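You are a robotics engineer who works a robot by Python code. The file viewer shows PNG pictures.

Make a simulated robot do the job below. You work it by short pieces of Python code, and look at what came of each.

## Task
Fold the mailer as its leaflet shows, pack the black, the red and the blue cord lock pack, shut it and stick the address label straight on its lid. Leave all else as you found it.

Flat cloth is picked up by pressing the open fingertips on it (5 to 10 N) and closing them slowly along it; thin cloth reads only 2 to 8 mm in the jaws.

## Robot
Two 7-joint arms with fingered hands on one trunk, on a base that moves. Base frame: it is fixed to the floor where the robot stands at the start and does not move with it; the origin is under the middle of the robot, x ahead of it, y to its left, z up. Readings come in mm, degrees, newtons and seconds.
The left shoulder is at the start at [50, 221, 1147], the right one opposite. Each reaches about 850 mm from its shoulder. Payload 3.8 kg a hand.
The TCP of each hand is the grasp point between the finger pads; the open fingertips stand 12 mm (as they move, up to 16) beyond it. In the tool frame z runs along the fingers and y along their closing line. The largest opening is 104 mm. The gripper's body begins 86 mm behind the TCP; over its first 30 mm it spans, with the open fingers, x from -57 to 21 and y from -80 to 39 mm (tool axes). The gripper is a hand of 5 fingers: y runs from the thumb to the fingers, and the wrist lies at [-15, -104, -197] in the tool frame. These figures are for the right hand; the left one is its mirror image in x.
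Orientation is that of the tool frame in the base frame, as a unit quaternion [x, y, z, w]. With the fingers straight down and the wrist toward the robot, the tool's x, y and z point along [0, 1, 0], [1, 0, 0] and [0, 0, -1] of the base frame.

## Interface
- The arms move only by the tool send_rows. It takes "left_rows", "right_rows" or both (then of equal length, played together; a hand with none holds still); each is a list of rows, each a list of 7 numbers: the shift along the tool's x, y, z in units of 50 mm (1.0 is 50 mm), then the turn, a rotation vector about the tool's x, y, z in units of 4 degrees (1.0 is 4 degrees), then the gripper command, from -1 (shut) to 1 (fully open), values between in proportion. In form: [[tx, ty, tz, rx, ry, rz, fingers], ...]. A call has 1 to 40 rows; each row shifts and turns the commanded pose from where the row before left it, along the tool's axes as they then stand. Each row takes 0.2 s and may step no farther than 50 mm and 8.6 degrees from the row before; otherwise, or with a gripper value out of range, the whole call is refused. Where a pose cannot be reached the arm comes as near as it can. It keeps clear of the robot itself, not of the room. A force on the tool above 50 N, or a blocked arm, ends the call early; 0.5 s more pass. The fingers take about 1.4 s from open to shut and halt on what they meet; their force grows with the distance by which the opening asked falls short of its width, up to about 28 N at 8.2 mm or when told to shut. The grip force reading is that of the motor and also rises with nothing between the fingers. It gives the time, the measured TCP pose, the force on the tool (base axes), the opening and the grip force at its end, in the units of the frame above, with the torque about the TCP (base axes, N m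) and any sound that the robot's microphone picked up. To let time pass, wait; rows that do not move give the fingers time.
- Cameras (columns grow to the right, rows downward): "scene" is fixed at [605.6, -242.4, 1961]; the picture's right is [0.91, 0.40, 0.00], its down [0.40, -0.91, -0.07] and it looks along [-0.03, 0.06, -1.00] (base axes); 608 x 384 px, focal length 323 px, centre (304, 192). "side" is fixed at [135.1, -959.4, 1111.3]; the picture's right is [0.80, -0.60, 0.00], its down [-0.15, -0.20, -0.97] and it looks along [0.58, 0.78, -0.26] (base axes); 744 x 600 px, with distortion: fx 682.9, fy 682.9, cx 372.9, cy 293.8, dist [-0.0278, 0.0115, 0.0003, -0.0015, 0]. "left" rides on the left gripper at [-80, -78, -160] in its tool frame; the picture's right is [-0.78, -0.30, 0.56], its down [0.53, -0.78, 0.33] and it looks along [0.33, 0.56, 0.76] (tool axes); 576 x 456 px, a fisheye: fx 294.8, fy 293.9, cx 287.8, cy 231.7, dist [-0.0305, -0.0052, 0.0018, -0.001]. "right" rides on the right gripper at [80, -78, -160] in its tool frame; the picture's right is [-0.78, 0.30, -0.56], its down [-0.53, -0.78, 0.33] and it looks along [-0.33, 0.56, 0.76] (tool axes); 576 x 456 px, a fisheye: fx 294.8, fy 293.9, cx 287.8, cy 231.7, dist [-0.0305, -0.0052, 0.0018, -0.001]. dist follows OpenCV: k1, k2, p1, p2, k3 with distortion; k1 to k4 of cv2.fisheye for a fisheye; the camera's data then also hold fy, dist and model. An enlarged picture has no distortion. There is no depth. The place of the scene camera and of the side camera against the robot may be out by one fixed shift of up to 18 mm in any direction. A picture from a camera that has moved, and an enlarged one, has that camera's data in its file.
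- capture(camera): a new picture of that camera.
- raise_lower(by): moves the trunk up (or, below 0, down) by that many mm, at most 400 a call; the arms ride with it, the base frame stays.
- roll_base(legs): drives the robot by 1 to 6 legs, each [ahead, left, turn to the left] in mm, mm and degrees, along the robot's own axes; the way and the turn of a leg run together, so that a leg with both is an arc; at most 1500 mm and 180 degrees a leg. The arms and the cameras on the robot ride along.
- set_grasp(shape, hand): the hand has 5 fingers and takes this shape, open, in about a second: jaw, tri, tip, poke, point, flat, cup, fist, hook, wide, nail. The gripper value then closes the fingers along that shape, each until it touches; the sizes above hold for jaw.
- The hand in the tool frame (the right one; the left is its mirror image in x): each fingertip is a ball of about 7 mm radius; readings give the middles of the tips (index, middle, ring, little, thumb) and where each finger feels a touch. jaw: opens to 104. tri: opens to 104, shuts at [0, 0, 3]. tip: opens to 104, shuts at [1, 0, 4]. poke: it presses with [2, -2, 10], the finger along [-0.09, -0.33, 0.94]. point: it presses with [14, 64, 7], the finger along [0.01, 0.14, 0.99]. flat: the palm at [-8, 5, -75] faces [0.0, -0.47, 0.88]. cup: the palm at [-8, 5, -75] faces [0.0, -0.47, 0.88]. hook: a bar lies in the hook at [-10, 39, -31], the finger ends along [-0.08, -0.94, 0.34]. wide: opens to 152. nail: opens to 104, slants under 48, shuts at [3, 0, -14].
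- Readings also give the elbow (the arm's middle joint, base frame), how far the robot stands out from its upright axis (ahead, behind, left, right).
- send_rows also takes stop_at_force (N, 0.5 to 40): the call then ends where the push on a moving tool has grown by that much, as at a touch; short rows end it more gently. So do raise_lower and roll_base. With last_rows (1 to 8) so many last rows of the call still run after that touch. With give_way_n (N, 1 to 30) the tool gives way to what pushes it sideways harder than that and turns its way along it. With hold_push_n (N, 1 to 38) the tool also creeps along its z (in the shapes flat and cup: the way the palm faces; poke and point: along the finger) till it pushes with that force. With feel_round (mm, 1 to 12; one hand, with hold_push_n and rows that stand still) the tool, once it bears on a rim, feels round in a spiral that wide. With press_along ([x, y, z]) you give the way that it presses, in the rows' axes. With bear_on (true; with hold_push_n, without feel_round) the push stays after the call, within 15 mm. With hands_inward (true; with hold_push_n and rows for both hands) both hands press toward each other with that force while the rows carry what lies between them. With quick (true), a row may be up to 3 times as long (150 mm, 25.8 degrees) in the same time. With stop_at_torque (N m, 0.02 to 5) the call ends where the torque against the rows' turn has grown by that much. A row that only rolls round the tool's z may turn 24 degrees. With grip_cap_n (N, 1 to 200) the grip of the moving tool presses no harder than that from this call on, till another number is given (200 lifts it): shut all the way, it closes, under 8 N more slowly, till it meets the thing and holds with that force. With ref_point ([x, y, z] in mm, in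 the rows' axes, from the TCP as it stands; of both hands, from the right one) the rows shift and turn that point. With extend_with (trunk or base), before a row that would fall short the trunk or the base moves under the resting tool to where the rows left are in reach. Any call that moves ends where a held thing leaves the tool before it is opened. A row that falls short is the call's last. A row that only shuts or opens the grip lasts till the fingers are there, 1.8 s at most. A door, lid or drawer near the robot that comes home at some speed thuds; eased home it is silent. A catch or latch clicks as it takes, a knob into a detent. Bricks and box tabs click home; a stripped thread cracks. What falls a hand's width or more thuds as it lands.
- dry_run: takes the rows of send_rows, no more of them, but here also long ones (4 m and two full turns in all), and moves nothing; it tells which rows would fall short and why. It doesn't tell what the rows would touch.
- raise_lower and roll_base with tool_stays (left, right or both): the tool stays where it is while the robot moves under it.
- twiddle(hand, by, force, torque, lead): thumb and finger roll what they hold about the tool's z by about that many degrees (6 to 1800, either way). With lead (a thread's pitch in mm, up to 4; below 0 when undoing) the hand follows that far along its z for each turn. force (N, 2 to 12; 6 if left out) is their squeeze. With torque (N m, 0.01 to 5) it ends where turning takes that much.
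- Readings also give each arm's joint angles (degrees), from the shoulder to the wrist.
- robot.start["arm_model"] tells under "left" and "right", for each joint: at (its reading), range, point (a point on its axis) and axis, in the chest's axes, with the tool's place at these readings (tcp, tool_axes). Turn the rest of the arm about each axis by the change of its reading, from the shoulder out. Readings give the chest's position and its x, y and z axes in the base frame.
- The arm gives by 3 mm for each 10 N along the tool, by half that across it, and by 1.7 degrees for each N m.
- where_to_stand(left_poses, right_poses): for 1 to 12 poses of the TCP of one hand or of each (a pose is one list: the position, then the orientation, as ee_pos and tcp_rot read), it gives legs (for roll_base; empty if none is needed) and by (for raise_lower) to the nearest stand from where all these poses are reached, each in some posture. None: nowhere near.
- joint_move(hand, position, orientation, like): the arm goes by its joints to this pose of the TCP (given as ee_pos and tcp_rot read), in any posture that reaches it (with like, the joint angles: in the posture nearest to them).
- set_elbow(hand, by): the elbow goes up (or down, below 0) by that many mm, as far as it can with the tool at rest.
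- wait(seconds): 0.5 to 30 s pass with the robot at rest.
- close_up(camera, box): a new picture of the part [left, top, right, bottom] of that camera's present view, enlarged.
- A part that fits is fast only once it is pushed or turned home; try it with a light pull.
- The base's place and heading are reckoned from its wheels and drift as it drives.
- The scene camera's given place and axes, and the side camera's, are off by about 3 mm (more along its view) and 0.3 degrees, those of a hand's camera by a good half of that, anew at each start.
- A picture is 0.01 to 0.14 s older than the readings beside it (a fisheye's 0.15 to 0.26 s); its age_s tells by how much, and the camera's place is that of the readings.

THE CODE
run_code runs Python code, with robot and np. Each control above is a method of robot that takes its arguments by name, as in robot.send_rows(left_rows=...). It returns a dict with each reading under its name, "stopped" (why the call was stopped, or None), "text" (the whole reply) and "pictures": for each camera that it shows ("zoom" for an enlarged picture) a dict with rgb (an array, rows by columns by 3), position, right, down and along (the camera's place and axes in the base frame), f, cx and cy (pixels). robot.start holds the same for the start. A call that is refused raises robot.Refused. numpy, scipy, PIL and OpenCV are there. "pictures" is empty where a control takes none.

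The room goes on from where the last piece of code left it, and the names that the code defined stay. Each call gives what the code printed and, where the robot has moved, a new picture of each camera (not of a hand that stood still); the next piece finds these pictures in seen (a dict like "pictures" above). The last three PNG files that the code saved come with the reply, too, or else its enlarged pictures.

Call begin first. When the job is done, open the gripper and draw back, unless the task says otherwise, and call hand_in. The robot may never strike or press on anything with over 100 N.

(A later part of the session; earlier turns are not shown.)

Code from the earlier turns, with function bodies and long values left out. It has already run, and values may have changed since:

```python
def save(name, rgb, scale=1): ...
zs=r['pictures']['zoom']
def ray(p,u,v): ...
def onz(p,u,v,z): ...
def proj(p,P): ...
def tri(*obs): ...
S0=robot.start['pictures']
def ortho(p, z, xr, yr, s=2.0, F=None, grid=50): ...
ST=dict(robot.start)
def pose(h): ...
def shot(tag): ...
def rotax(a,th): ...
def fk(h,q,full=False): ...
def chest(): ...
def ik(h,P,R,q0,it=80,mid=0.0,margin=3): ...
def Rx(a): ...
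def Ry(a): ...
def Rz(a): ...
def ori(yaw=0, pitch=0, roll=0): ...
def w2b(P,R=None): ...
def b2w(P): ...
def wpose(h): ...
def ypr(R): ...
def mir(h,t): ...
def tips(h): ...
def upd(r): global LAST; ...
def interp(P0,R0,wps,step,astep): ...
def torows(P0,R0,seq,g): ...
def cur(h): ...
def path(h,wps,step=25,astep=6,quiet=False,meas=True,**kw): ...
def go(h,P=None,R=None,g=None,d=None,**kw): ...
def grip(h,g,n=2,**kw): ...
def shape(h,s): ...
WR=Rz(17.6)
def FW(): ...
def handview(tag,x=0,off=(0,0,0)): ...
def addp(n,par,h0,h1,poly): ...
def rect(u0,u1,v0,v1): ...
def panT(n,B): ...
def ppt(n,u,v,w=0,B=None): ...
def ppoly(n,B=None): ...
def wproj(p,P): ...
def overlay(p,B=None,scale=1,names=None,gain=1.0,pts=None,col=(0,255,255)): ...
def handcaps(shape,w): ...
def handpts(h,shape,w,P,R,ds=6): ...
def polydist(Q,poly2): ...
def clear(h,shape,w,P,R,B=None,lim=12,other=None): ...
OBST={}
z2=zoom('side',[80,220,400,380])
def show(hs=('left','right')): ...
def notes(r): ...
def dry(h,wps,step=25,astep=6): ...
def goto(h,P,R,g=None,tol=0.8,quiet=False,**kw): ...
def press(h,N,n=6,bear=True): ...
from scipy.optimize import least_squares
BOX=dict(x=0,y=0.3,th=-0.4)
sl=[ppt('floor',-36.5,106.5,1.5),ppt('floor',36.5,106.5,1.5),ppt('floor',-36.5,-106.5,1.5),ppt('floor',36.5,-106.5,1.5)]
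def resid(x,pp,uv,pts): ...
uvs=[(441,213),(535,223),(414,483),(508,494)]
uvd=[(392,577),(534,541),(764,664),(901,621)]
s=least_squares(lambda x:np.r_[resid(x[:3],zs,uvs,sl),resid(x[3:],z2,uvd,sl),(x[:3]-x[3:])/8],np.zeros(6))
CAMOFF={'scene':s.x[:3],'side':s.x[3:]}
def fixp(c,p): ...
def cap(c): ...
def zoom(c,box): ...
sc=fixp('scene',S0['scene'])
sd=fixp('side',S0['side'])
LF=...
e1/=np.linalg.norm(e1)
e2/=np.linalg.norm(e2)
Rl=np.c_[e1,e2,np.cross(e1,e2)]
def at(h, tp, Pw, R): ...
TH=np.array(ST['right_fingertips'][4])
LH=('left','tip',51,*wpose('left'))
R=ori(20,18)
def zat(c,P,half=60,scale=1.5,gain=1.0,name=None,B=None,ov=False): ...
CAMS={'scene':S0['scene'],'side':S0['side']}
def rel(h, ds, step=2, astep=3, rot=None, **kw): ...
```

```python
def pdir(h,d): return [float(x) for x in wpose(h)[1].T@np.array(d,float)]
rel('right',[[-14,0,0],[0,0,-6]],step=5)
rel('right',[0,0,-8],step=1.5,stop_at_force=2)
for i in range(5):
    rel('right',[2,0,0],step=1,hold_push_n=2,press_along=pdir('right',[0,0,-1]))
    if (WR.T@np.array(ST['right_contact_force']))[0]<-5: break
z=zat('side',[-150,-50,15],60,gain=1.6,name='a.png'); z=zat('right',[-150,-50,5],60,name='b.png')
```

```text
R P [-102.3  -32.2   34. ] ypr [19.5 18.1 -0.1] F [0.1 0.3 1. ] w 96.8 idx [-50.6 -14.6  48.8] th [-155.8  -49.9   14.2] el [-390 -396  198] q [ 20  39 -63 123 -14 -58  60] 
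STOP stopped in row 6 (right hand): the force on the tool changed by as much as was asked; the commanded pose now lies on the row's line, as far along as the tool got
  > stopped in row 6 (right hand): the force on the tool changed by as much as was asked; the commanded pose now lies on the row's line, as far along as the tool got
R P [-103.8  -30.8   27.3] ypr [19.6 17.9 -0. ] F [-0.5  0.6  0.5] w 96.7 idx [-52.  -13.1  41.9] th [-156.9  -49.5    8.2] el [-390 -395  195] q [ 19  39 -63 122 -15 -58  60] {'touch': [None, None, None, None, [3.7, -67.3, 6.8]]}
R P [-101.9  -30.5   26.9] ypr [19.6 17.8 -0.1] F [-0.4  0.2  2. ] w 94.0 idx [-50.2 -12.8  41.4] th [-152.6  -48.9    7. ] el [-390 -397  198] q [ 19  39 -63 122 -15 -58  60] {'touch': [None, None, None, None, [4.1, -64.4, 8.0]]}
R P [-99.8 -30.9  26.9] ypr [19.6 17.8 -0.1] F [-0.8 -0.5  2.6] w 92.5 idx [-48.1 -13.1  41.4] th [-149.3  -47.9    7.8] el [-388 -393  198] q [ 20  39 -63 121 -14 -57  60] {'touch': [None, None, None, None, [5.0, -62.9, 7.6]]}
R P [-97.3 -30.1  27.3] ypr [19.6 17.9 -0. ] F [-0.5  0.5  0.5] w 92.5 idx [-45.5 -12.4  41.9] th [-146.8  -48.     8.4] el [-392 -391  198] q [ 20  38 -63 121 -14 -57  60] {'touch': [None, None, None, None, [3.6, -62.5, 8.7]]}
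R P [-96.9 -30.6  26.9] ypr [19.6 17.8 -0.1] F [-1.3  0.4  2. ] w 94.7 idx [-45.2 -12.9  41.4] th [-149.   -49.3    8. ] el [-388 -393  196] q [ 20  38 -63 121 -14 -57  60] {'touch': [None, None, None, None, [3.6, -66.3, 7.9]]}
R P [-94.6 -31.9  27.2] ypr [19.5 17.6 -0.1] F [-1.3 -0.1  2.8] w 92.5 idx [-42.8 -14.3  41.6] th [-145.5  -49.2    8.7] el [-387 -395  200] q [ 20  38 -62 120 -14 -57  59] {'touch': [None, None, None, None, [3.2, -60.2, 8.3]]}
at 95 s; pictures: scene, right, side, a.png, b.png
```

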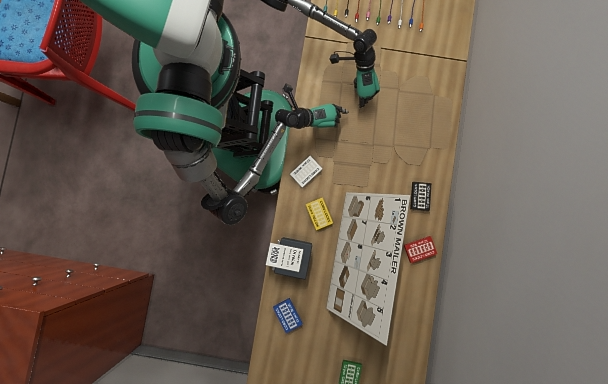

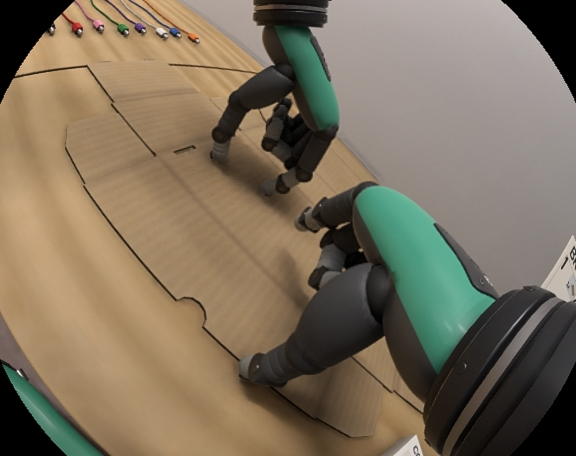

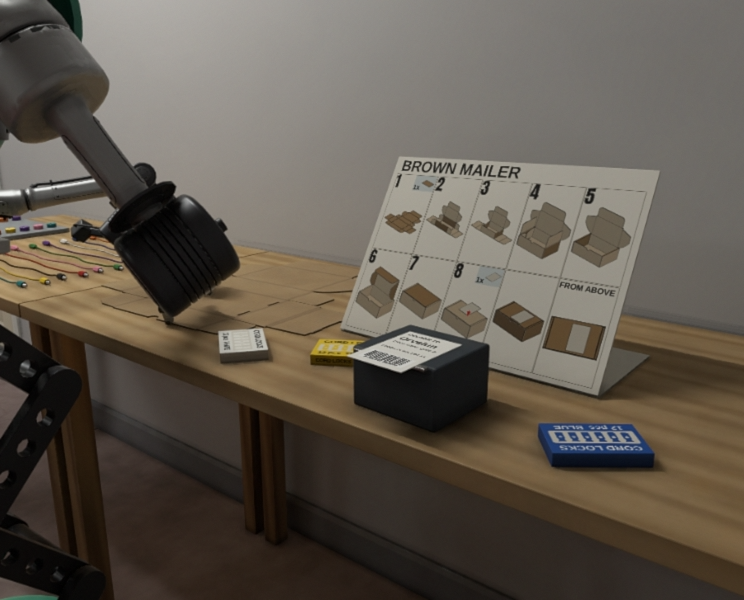

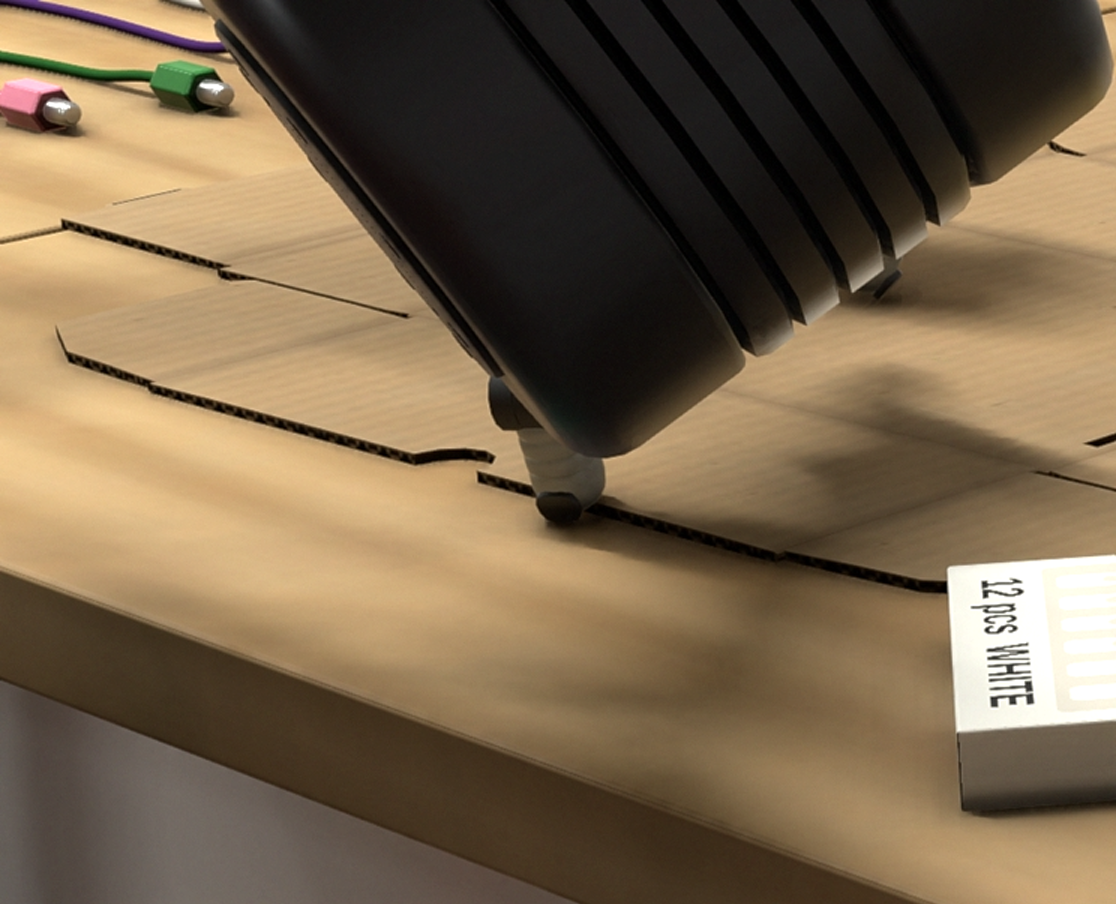

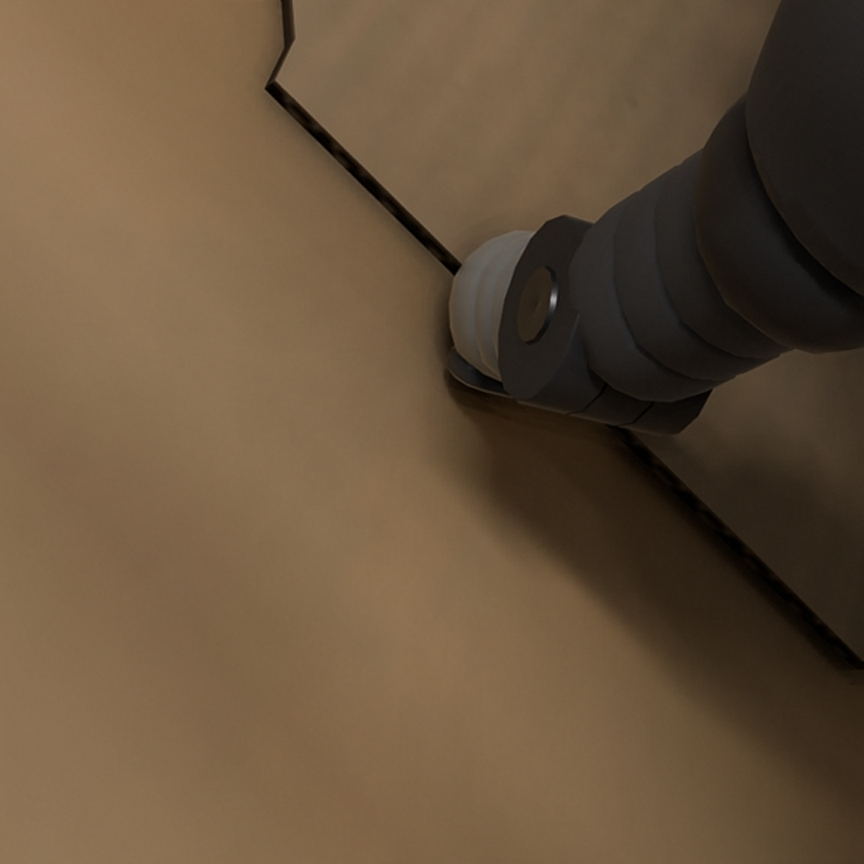

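```python
rel('right',[[-3,0,3],[-15,0,35]],step=10)
shape('right','nail'); grip('right',-0.15,3); print(ST['right_fingertips'])
THN=np.array(ST['right_fingertips'][4]); IXN=np.array(ST['right_fingertips'][0])
R=ori(5,4)
go('right',at('right',THN,[-165,-50,22],R),R)
rel('right',[0,0,-20],step=1.5,stop_at_force=2)
press('right',3,bear=False)
z=zat('side',[-150,-50,15],50,gain=1.6,name='a.png'); z=zat('right',[-150,-50,5],50,name='b.png'); z=zat('left',[-150,-50,5],50,name='c.png',gain=1.4)
```

```text
R P [-112.7  -30.4   64.1] ypr [19.5 17.8  0. ] F [ 0.1 -0.4 -0.4] w 102.3 idx [-60.9 -12.7  78.7] th [-165.1  -49.6   44.2] el [-392 -399  198] q [ 20  40 -62 129 -12 -64  57] 
[[1.8, 28.7, -14.4], [-9.0, -3.3, -47.3], [-25.2, -6.3, -54.7], [-35.6, -8.0, -62.2], [1.7, -30.3, -14.7]]
R P [-133.6  -50.     9.3] ypr [4.9 4.2 0.1] F [-0.   0.5 -0.3] w 43.8 idx [-106.3  -45.8   25.8] th [-164.9  -51.    21.7] el [-395 -372  183] q [ 17  33 -61 122  -9 -77  63] 
STOP stopped in row 13 (right hand): the force on the tool changed by as much as was asked; the commanded pose now lies on the row's line, as far along as the tool got
  > stopped in row 13 (right hand): the force on the tool changed by as much as was asked; the commanded pose now lies on the row's line, as far along as the tool got
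R P [-131.9  -50.1   -6.2] ypr [5.  4.3 0.1] F [-0.8 -0.2  0.7] w 44.1 idx [-104.6  -45.9   10.3] th [-163.3  -51.1    6.2] el [-399 -372  180] q [ 17  33 -61 120 -10 -75  63] {'touch': [None, None, None, None, [-2.4, -33.1, -6.4]]}
R P [-132.2  -49.9   -6.4] ypr [5.  4.2 0.1] F [0.2 1.3 3.2] w 44.1 idx [-104.9  -45.7   10.1] th [-163.5  -50.9    6. ] el [-398 -367  180] q [ 17  33 -61 120 -10 -75  63] {'touch': [None, None, None, None, [-3.3, -30.8, -6.0]]}
at 107 s; pictures: scene, right, side, a.png, b.png, c.png
```

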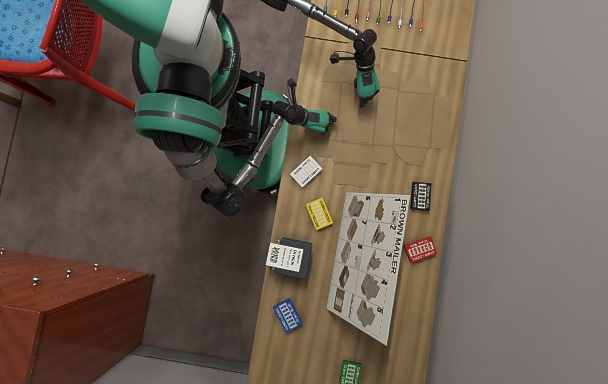

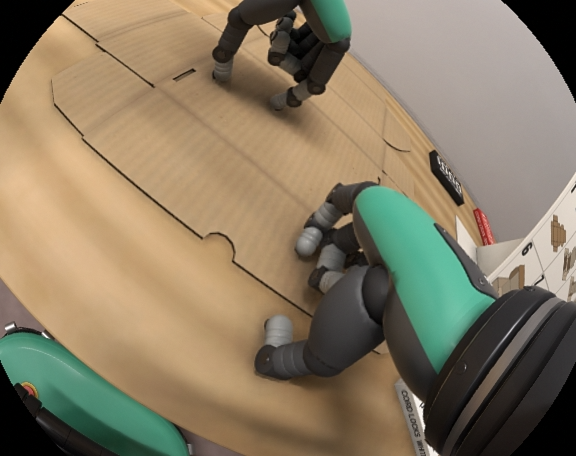

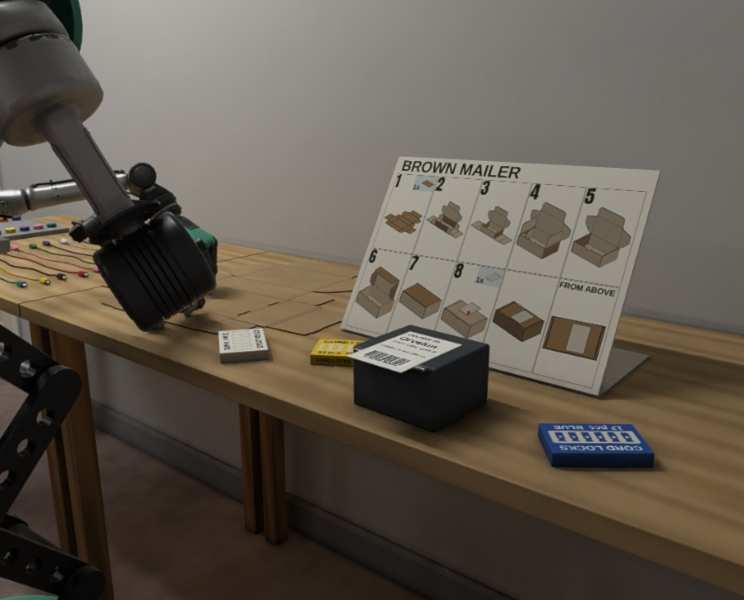

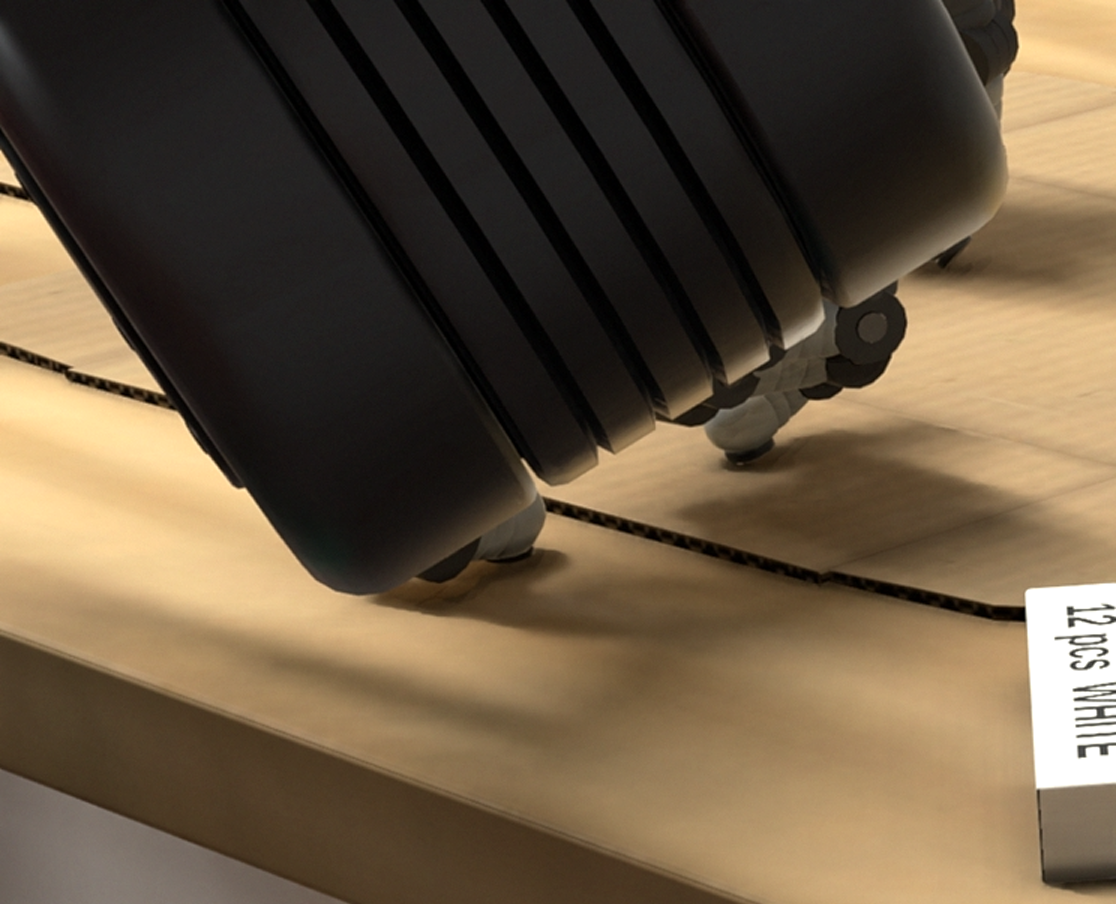

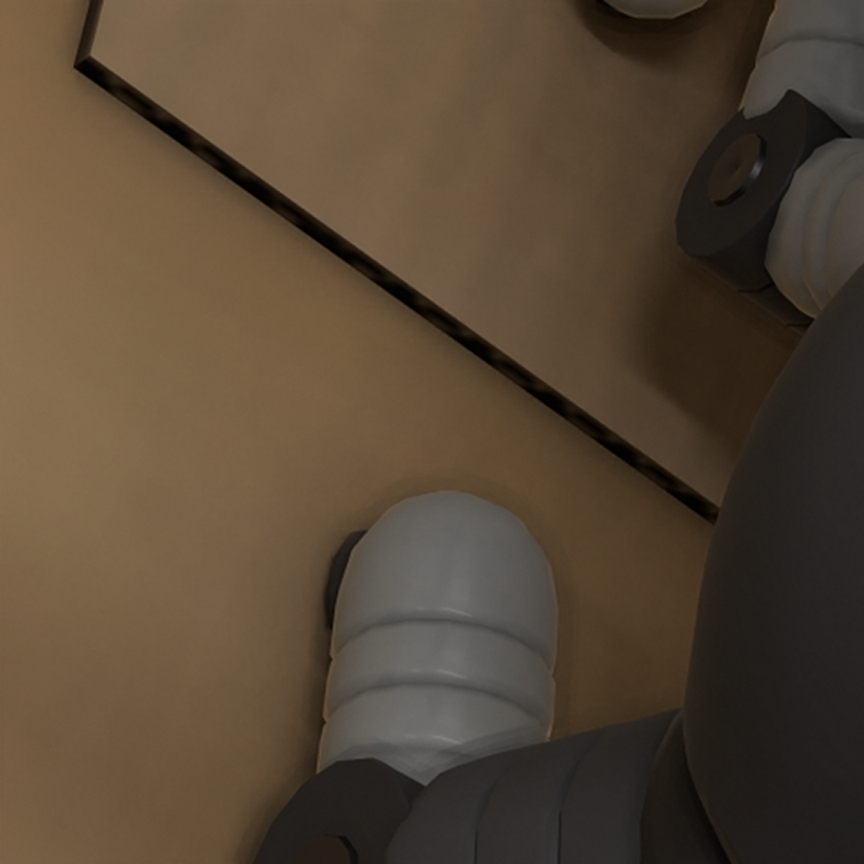

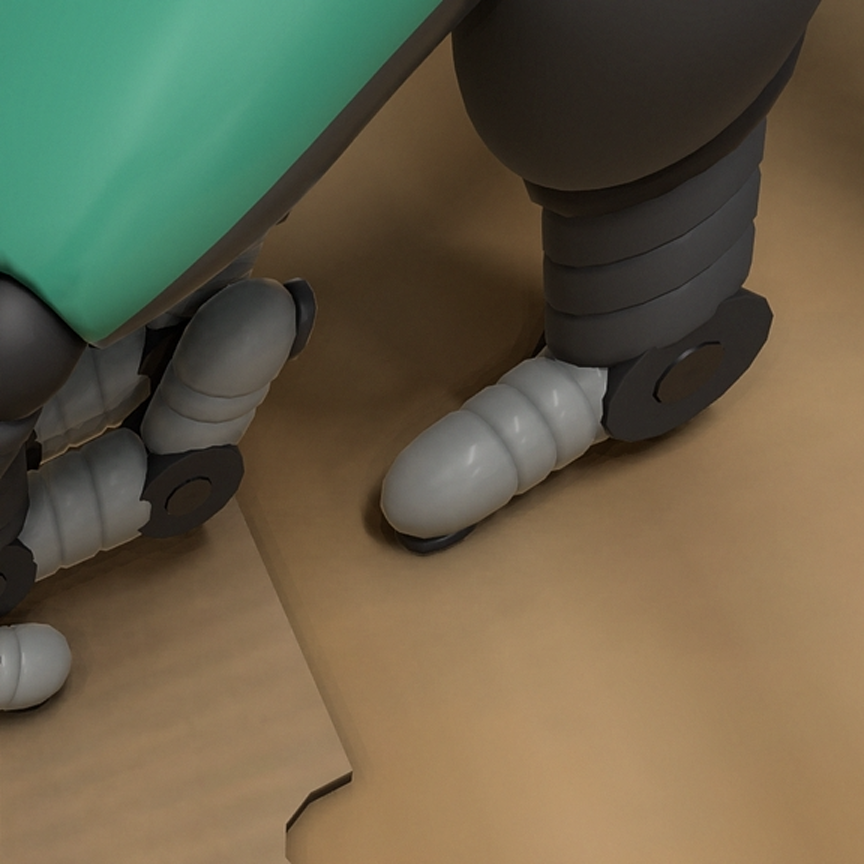

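```python
rel('right',[10,0,0],step=2,hold_push_n=3,press_along=pdir('right',[0,0,-1]))
for i in range(6):
    rel('right',[2,0,0],step=1,hold_push_n=3,press_along=pdir('right',[0,0,-1]))
    if (WR.T@np.array(ST['right_contact_force']))[0]<-5: break
z=zat('side',[-150,-50,15],50,gain=1.6,name='a.png'); z=zat('right',[-150,-50,5],50,name='b.png'); z=zat('left',[-150,-50,5],50,name='c.png',gain=1.4)
```

```text
R P [-122.8  -50.7   -4.7] ypr [ 5.1  4.1 -0. ] F [-0.1 -0.1  3.1] w 43.7 idx [-95.5 -46.5  11.7] th [-153.7  -51.5    8.3] el [-395 -365  181] q [ 18  32 -60 119  -9 -75  62] {'touch': [None, None, None, None, [-2.1, -31.9, -6.6]]}
R P [-121.4  -48.8   -5.1] ypr [5.2 4.2 0.1] F [-0.7  0.8  2.9] w 43.6 idx [-94.1 -44.5  11.4] th [-151.6  -50.2    7.5] el [-390 -364  180] q [ 18  32 -60 118  -8 -74  62] {'touch': [None, None, None, None, [-1.8, -31.7, -7.3]]}
R P [-118.3  -51.4   -5.7] ypr [5.2 4.2 0.1] F [-1.  -0.3  2.6] w 44.5 idx [-91.  -47.2  10.8] th [-148.5  -52.9    6.9] el [-390 -366  180] q [ 18  32 -60 118  -8 -74  62] {'touch': [None, None, None, None, [-1.6, -30.3, -7.7]]}
R P [-116.7  -51.    -4.7] ypr [5.2 4.2 0.1] F [-0.4 -0.2  1.1] w 43.7 idx [-89.4 -46.7  11.8] th [-146.9  -52.5    7.9] el [-389 -365  181] q [ 18  32 -60 118  -8 -74  62] {'touch': [None, None, None, None, [-1.9, -31.2, -6.6]]}
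R P [-116.3  -51.    -6.5] ypr [5.  4.1 0.1] F [-4.8 -0.4  3.8] w 43.2 idx [-88.9 -46.8   9.9] th [-146.4  -52.4    6.2] el [-391 -364  182] q [ 18  32 -60 118  -8 -74  62] {'touch': [None, None, None, None, [-2.4, -28.2, -7.0]]}
R P [-114.7  -51.    -4.7] ypr [5.  4.1 0. ] F [-5.1 -0.9  2. ] w 44.6 idx [-87.4 -46.8  11.7] th [-146.4  -53.4    8.2] el [-391 -364  182] q [ 18  32 -60 117  -8 -74  62] {'touch': [None, None, None, None, [-2.1, -26.7, -7.2]]}
at 113 s; pictures: scene, right, side, a.png, b.png, c.png
```

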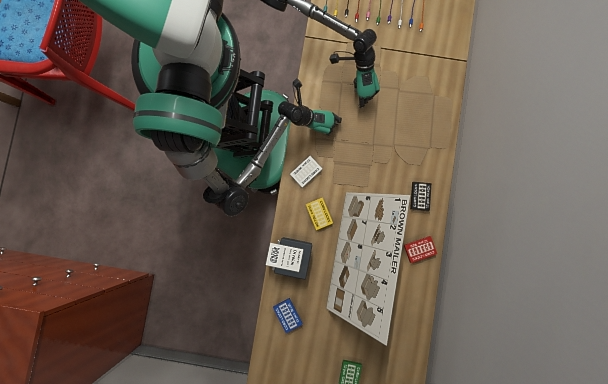

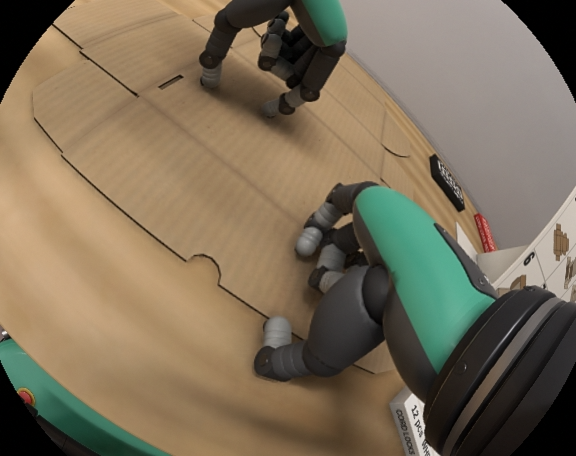

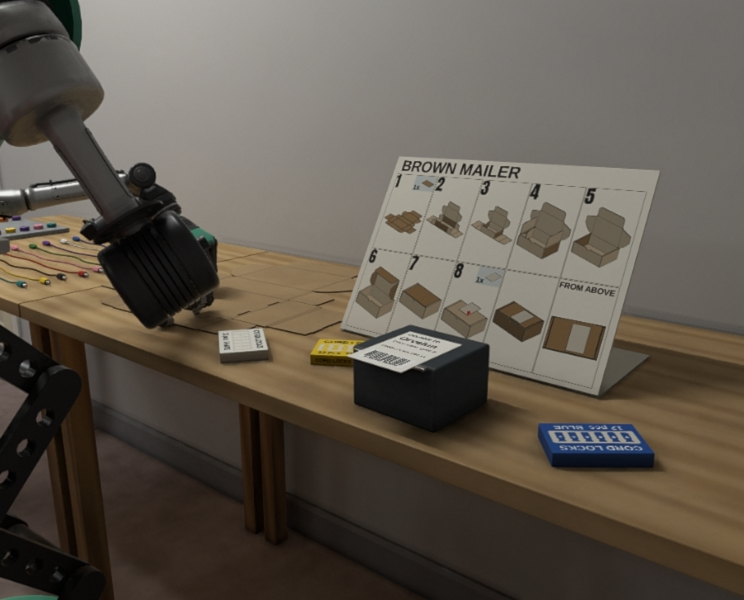

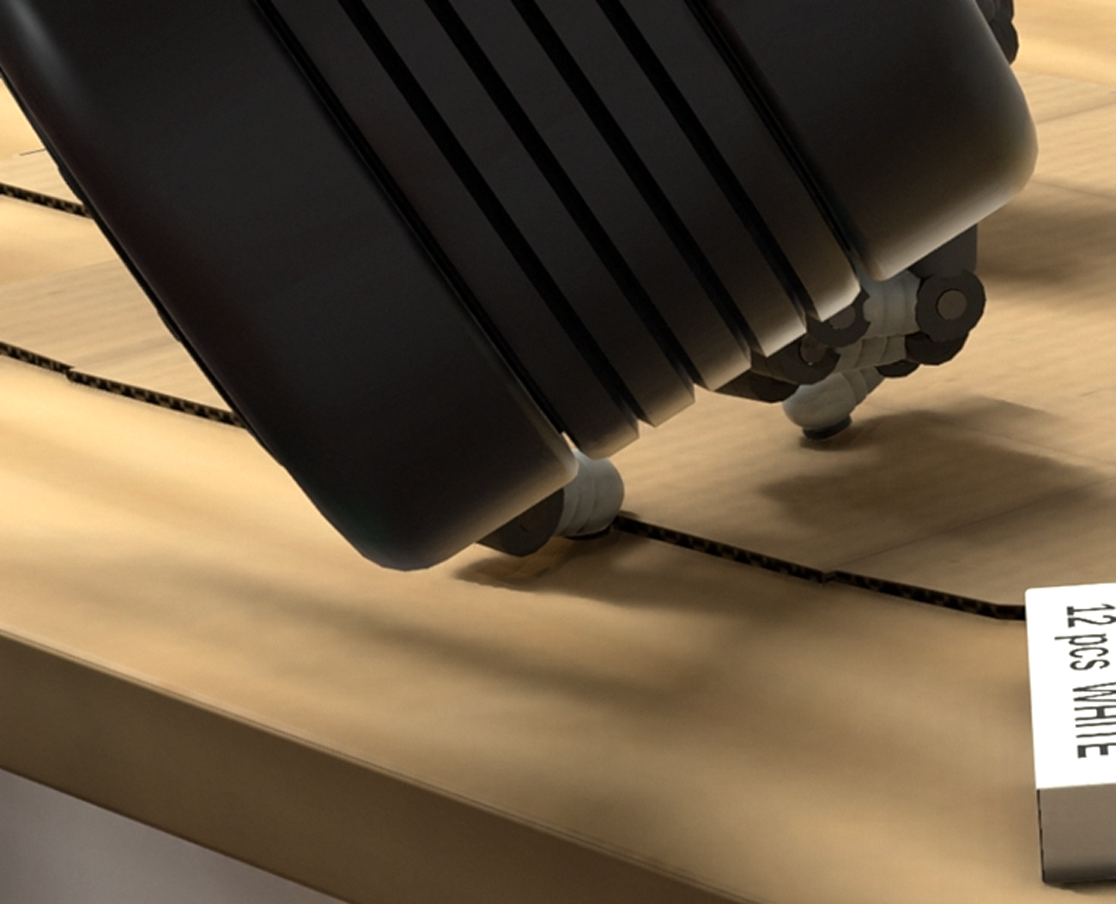

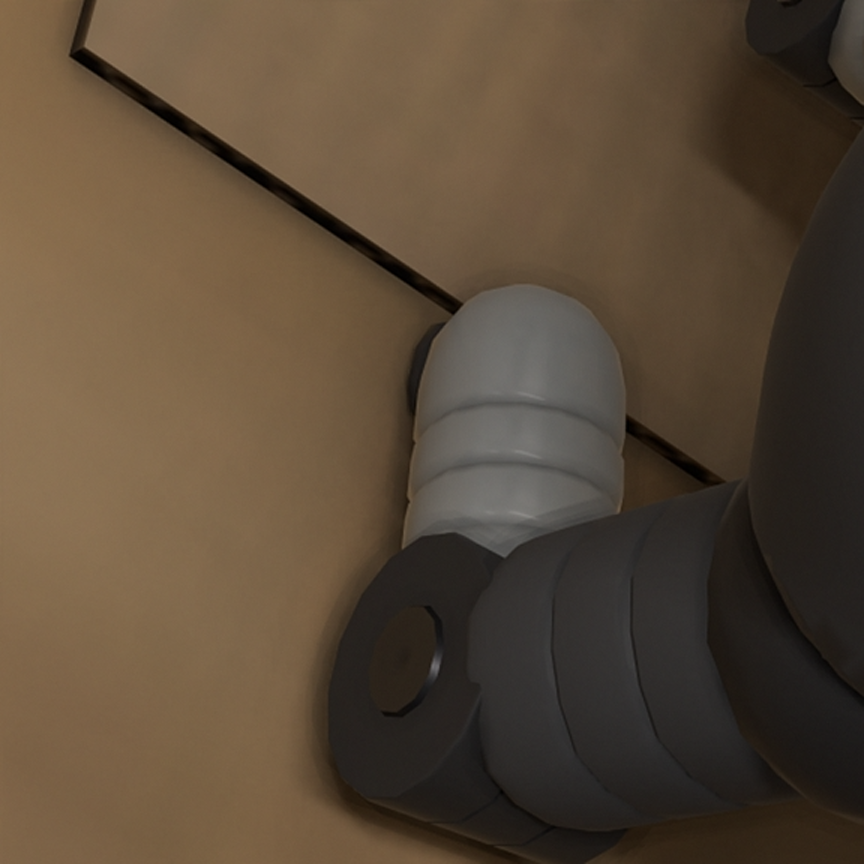

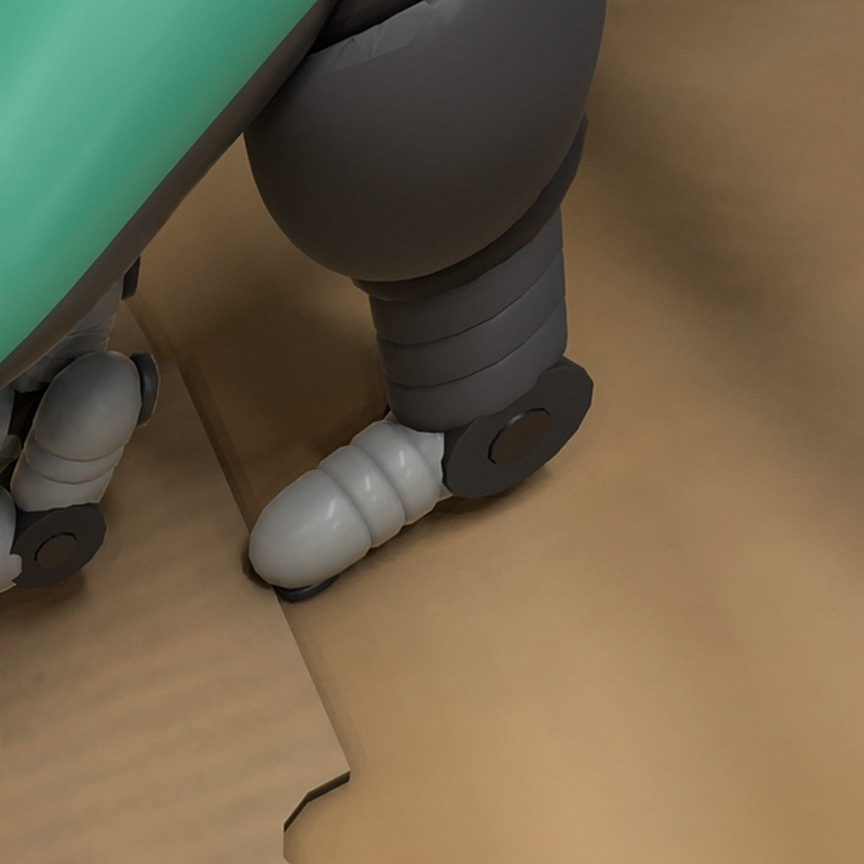

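```python
P0,R0=wpose('right'); T0=tips('right')[4]; tp=R0.T@(T0-P0)
wps=[]
for k in range(1,9):
    R=Ry(-2*k)@R0; wps.append((T0+np.array([0.35*k,0,1.6*k])-R@tp,R))
path('right',wps,step=10)
z=zat('side',[-150,-50,15],50,gain=1.6,name='a.png'); z=zat('right',[-150,-50,5],50,name='b.png'); z=zat('left',[-150,-50,5],50,name='c.png',gain=1.4)
```

```text
R P [-106.7  -51.3   17.4] ypr [ 5.1 20.3 -1.2] F [-0.7  0.  -0.4] w 43.4 idx [-85.1 -47.1  40.8] th [-140.1  -53.9   21.5] el [-412 -379  179] q [ 14  34 -63 120 -30 -69  71]
at 115 s; pictures: scene, right, side, a.png, b.png, c.png
```

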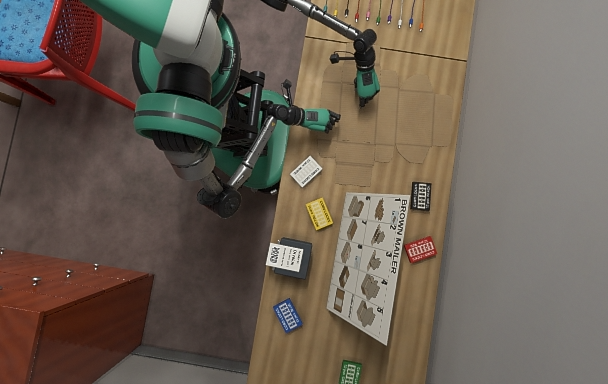

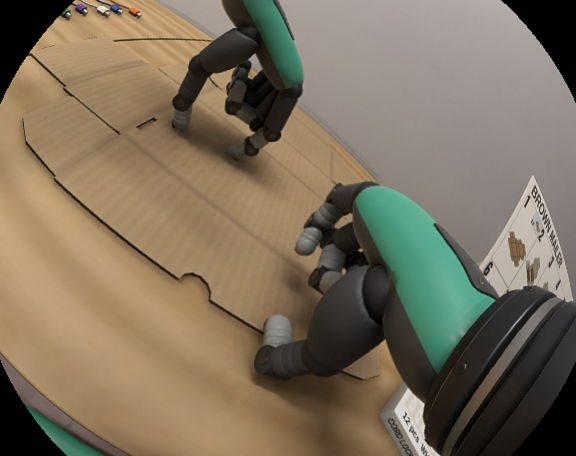

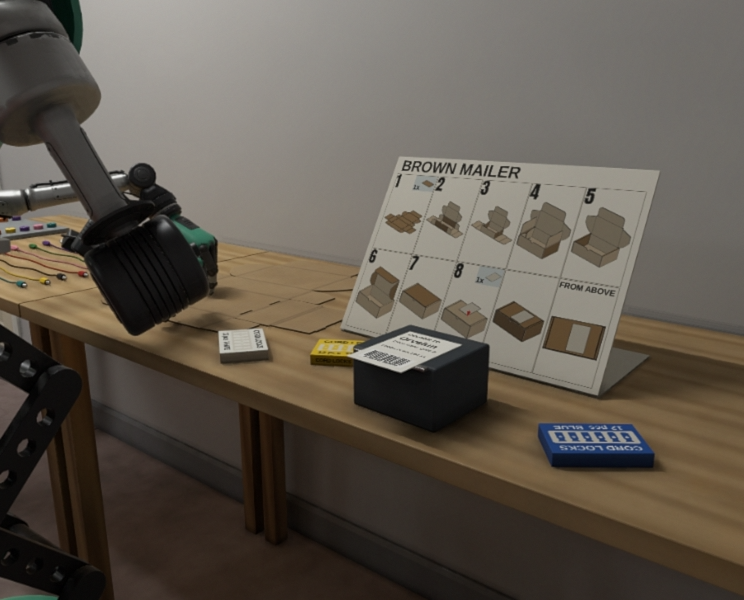

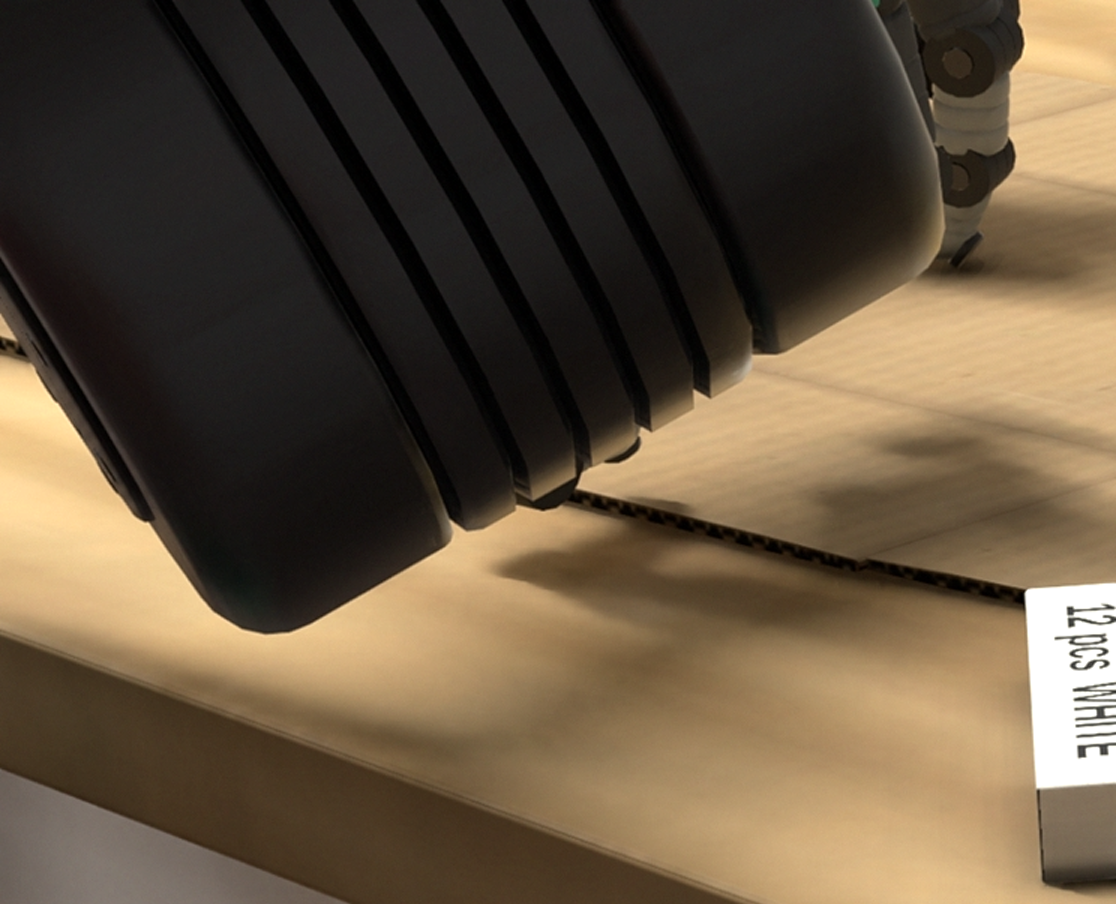

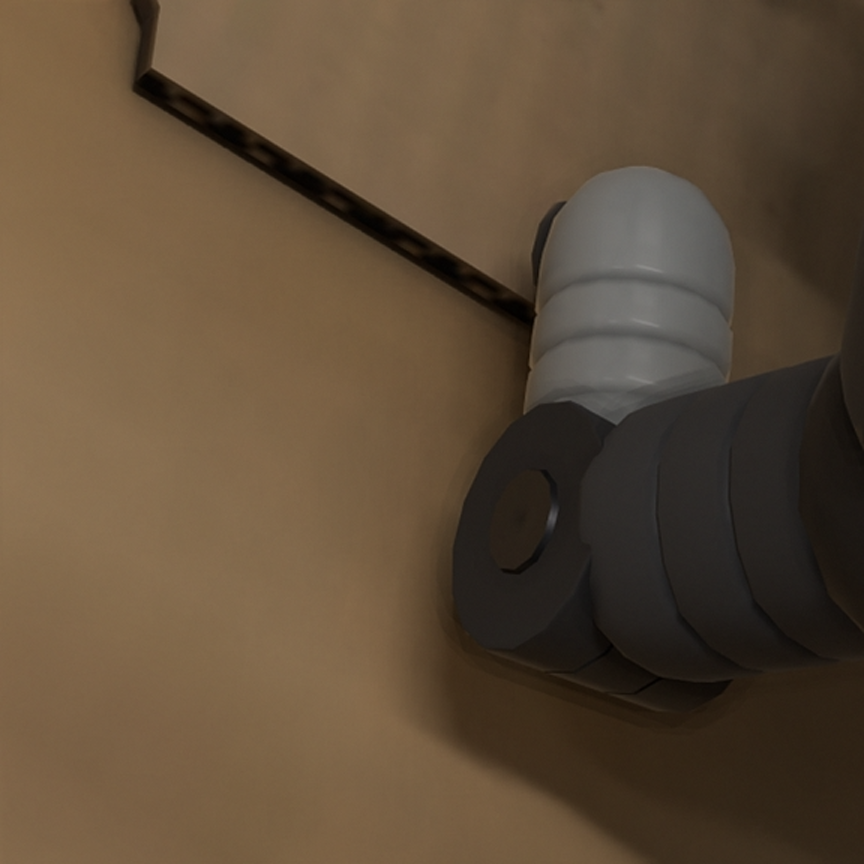

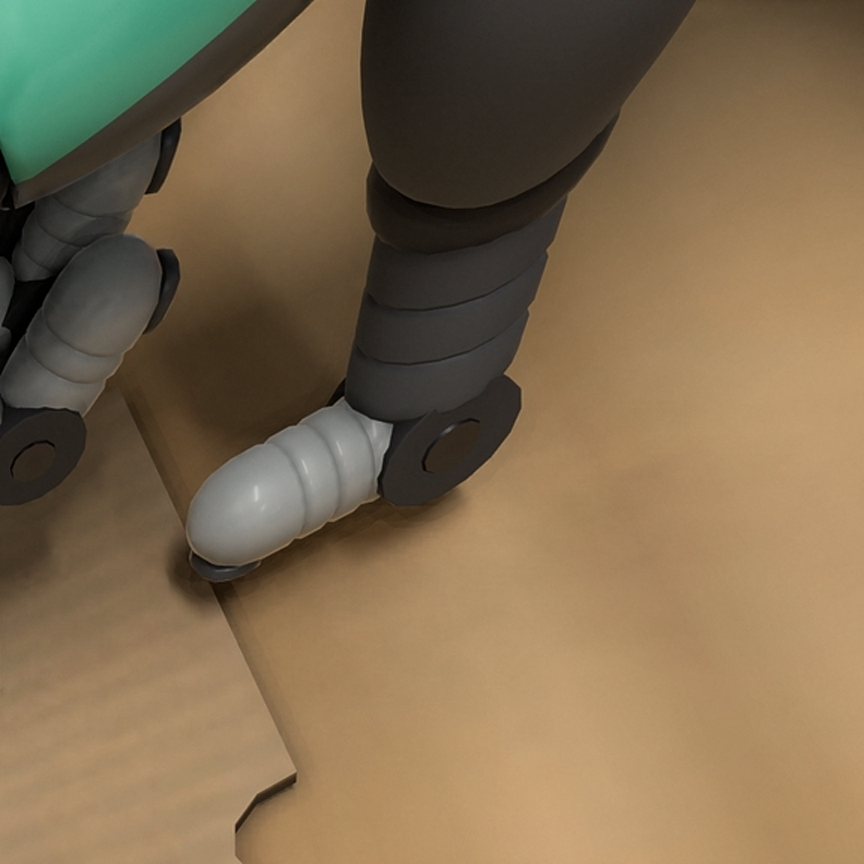

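```python
rel('right',[[-10,0,30]],step=15,quiet=True)
go('right',[-80,-190,200],ori(0,-10))
rel('left',[0,0,60],step=15,quiet=True)
go('left',[-60,260,190],ori(0,-15))
pl=cap('left'); pr=cap('right'); sc=cap('scene')
save('a.png',ortho(pl,3,(-300,380),(-100,550),s=1.7,F=FW()))
save('b.png',ortho(pr,3,(-300,380),(-500,150),s=1.7,F=FW()))
```

```text
off by [-0.4  1.6 -3.8]
R P [ -80.5 -191.5  201.7] ypr [ -0.1 -10.3  -0.1] F [-0.4  0.3  0.3] w 43.9 idx [ -49.7 -189.8  210.7] th [-107.2 -191.1  222.3] el [-330 -424  252] q [  35   43  -28  129   42 -105   46] 
off by [-0.8 -0.4 -5.5]
off by [-2.   4.4 -1.4]
L P [-62.  264.4 188.6] ypr [ -0.2 -14.7   0. ] F [ 0.1 -0.   0.4] w 51.9 idx [-30.4 264.7 176.4] th [-95.4 263.6 194.2] el [-362  412  240] q [  24   44   -8  121   45 -104   28]
at 122 s; pictures: scene, right, left, side, a.png, b.png
```

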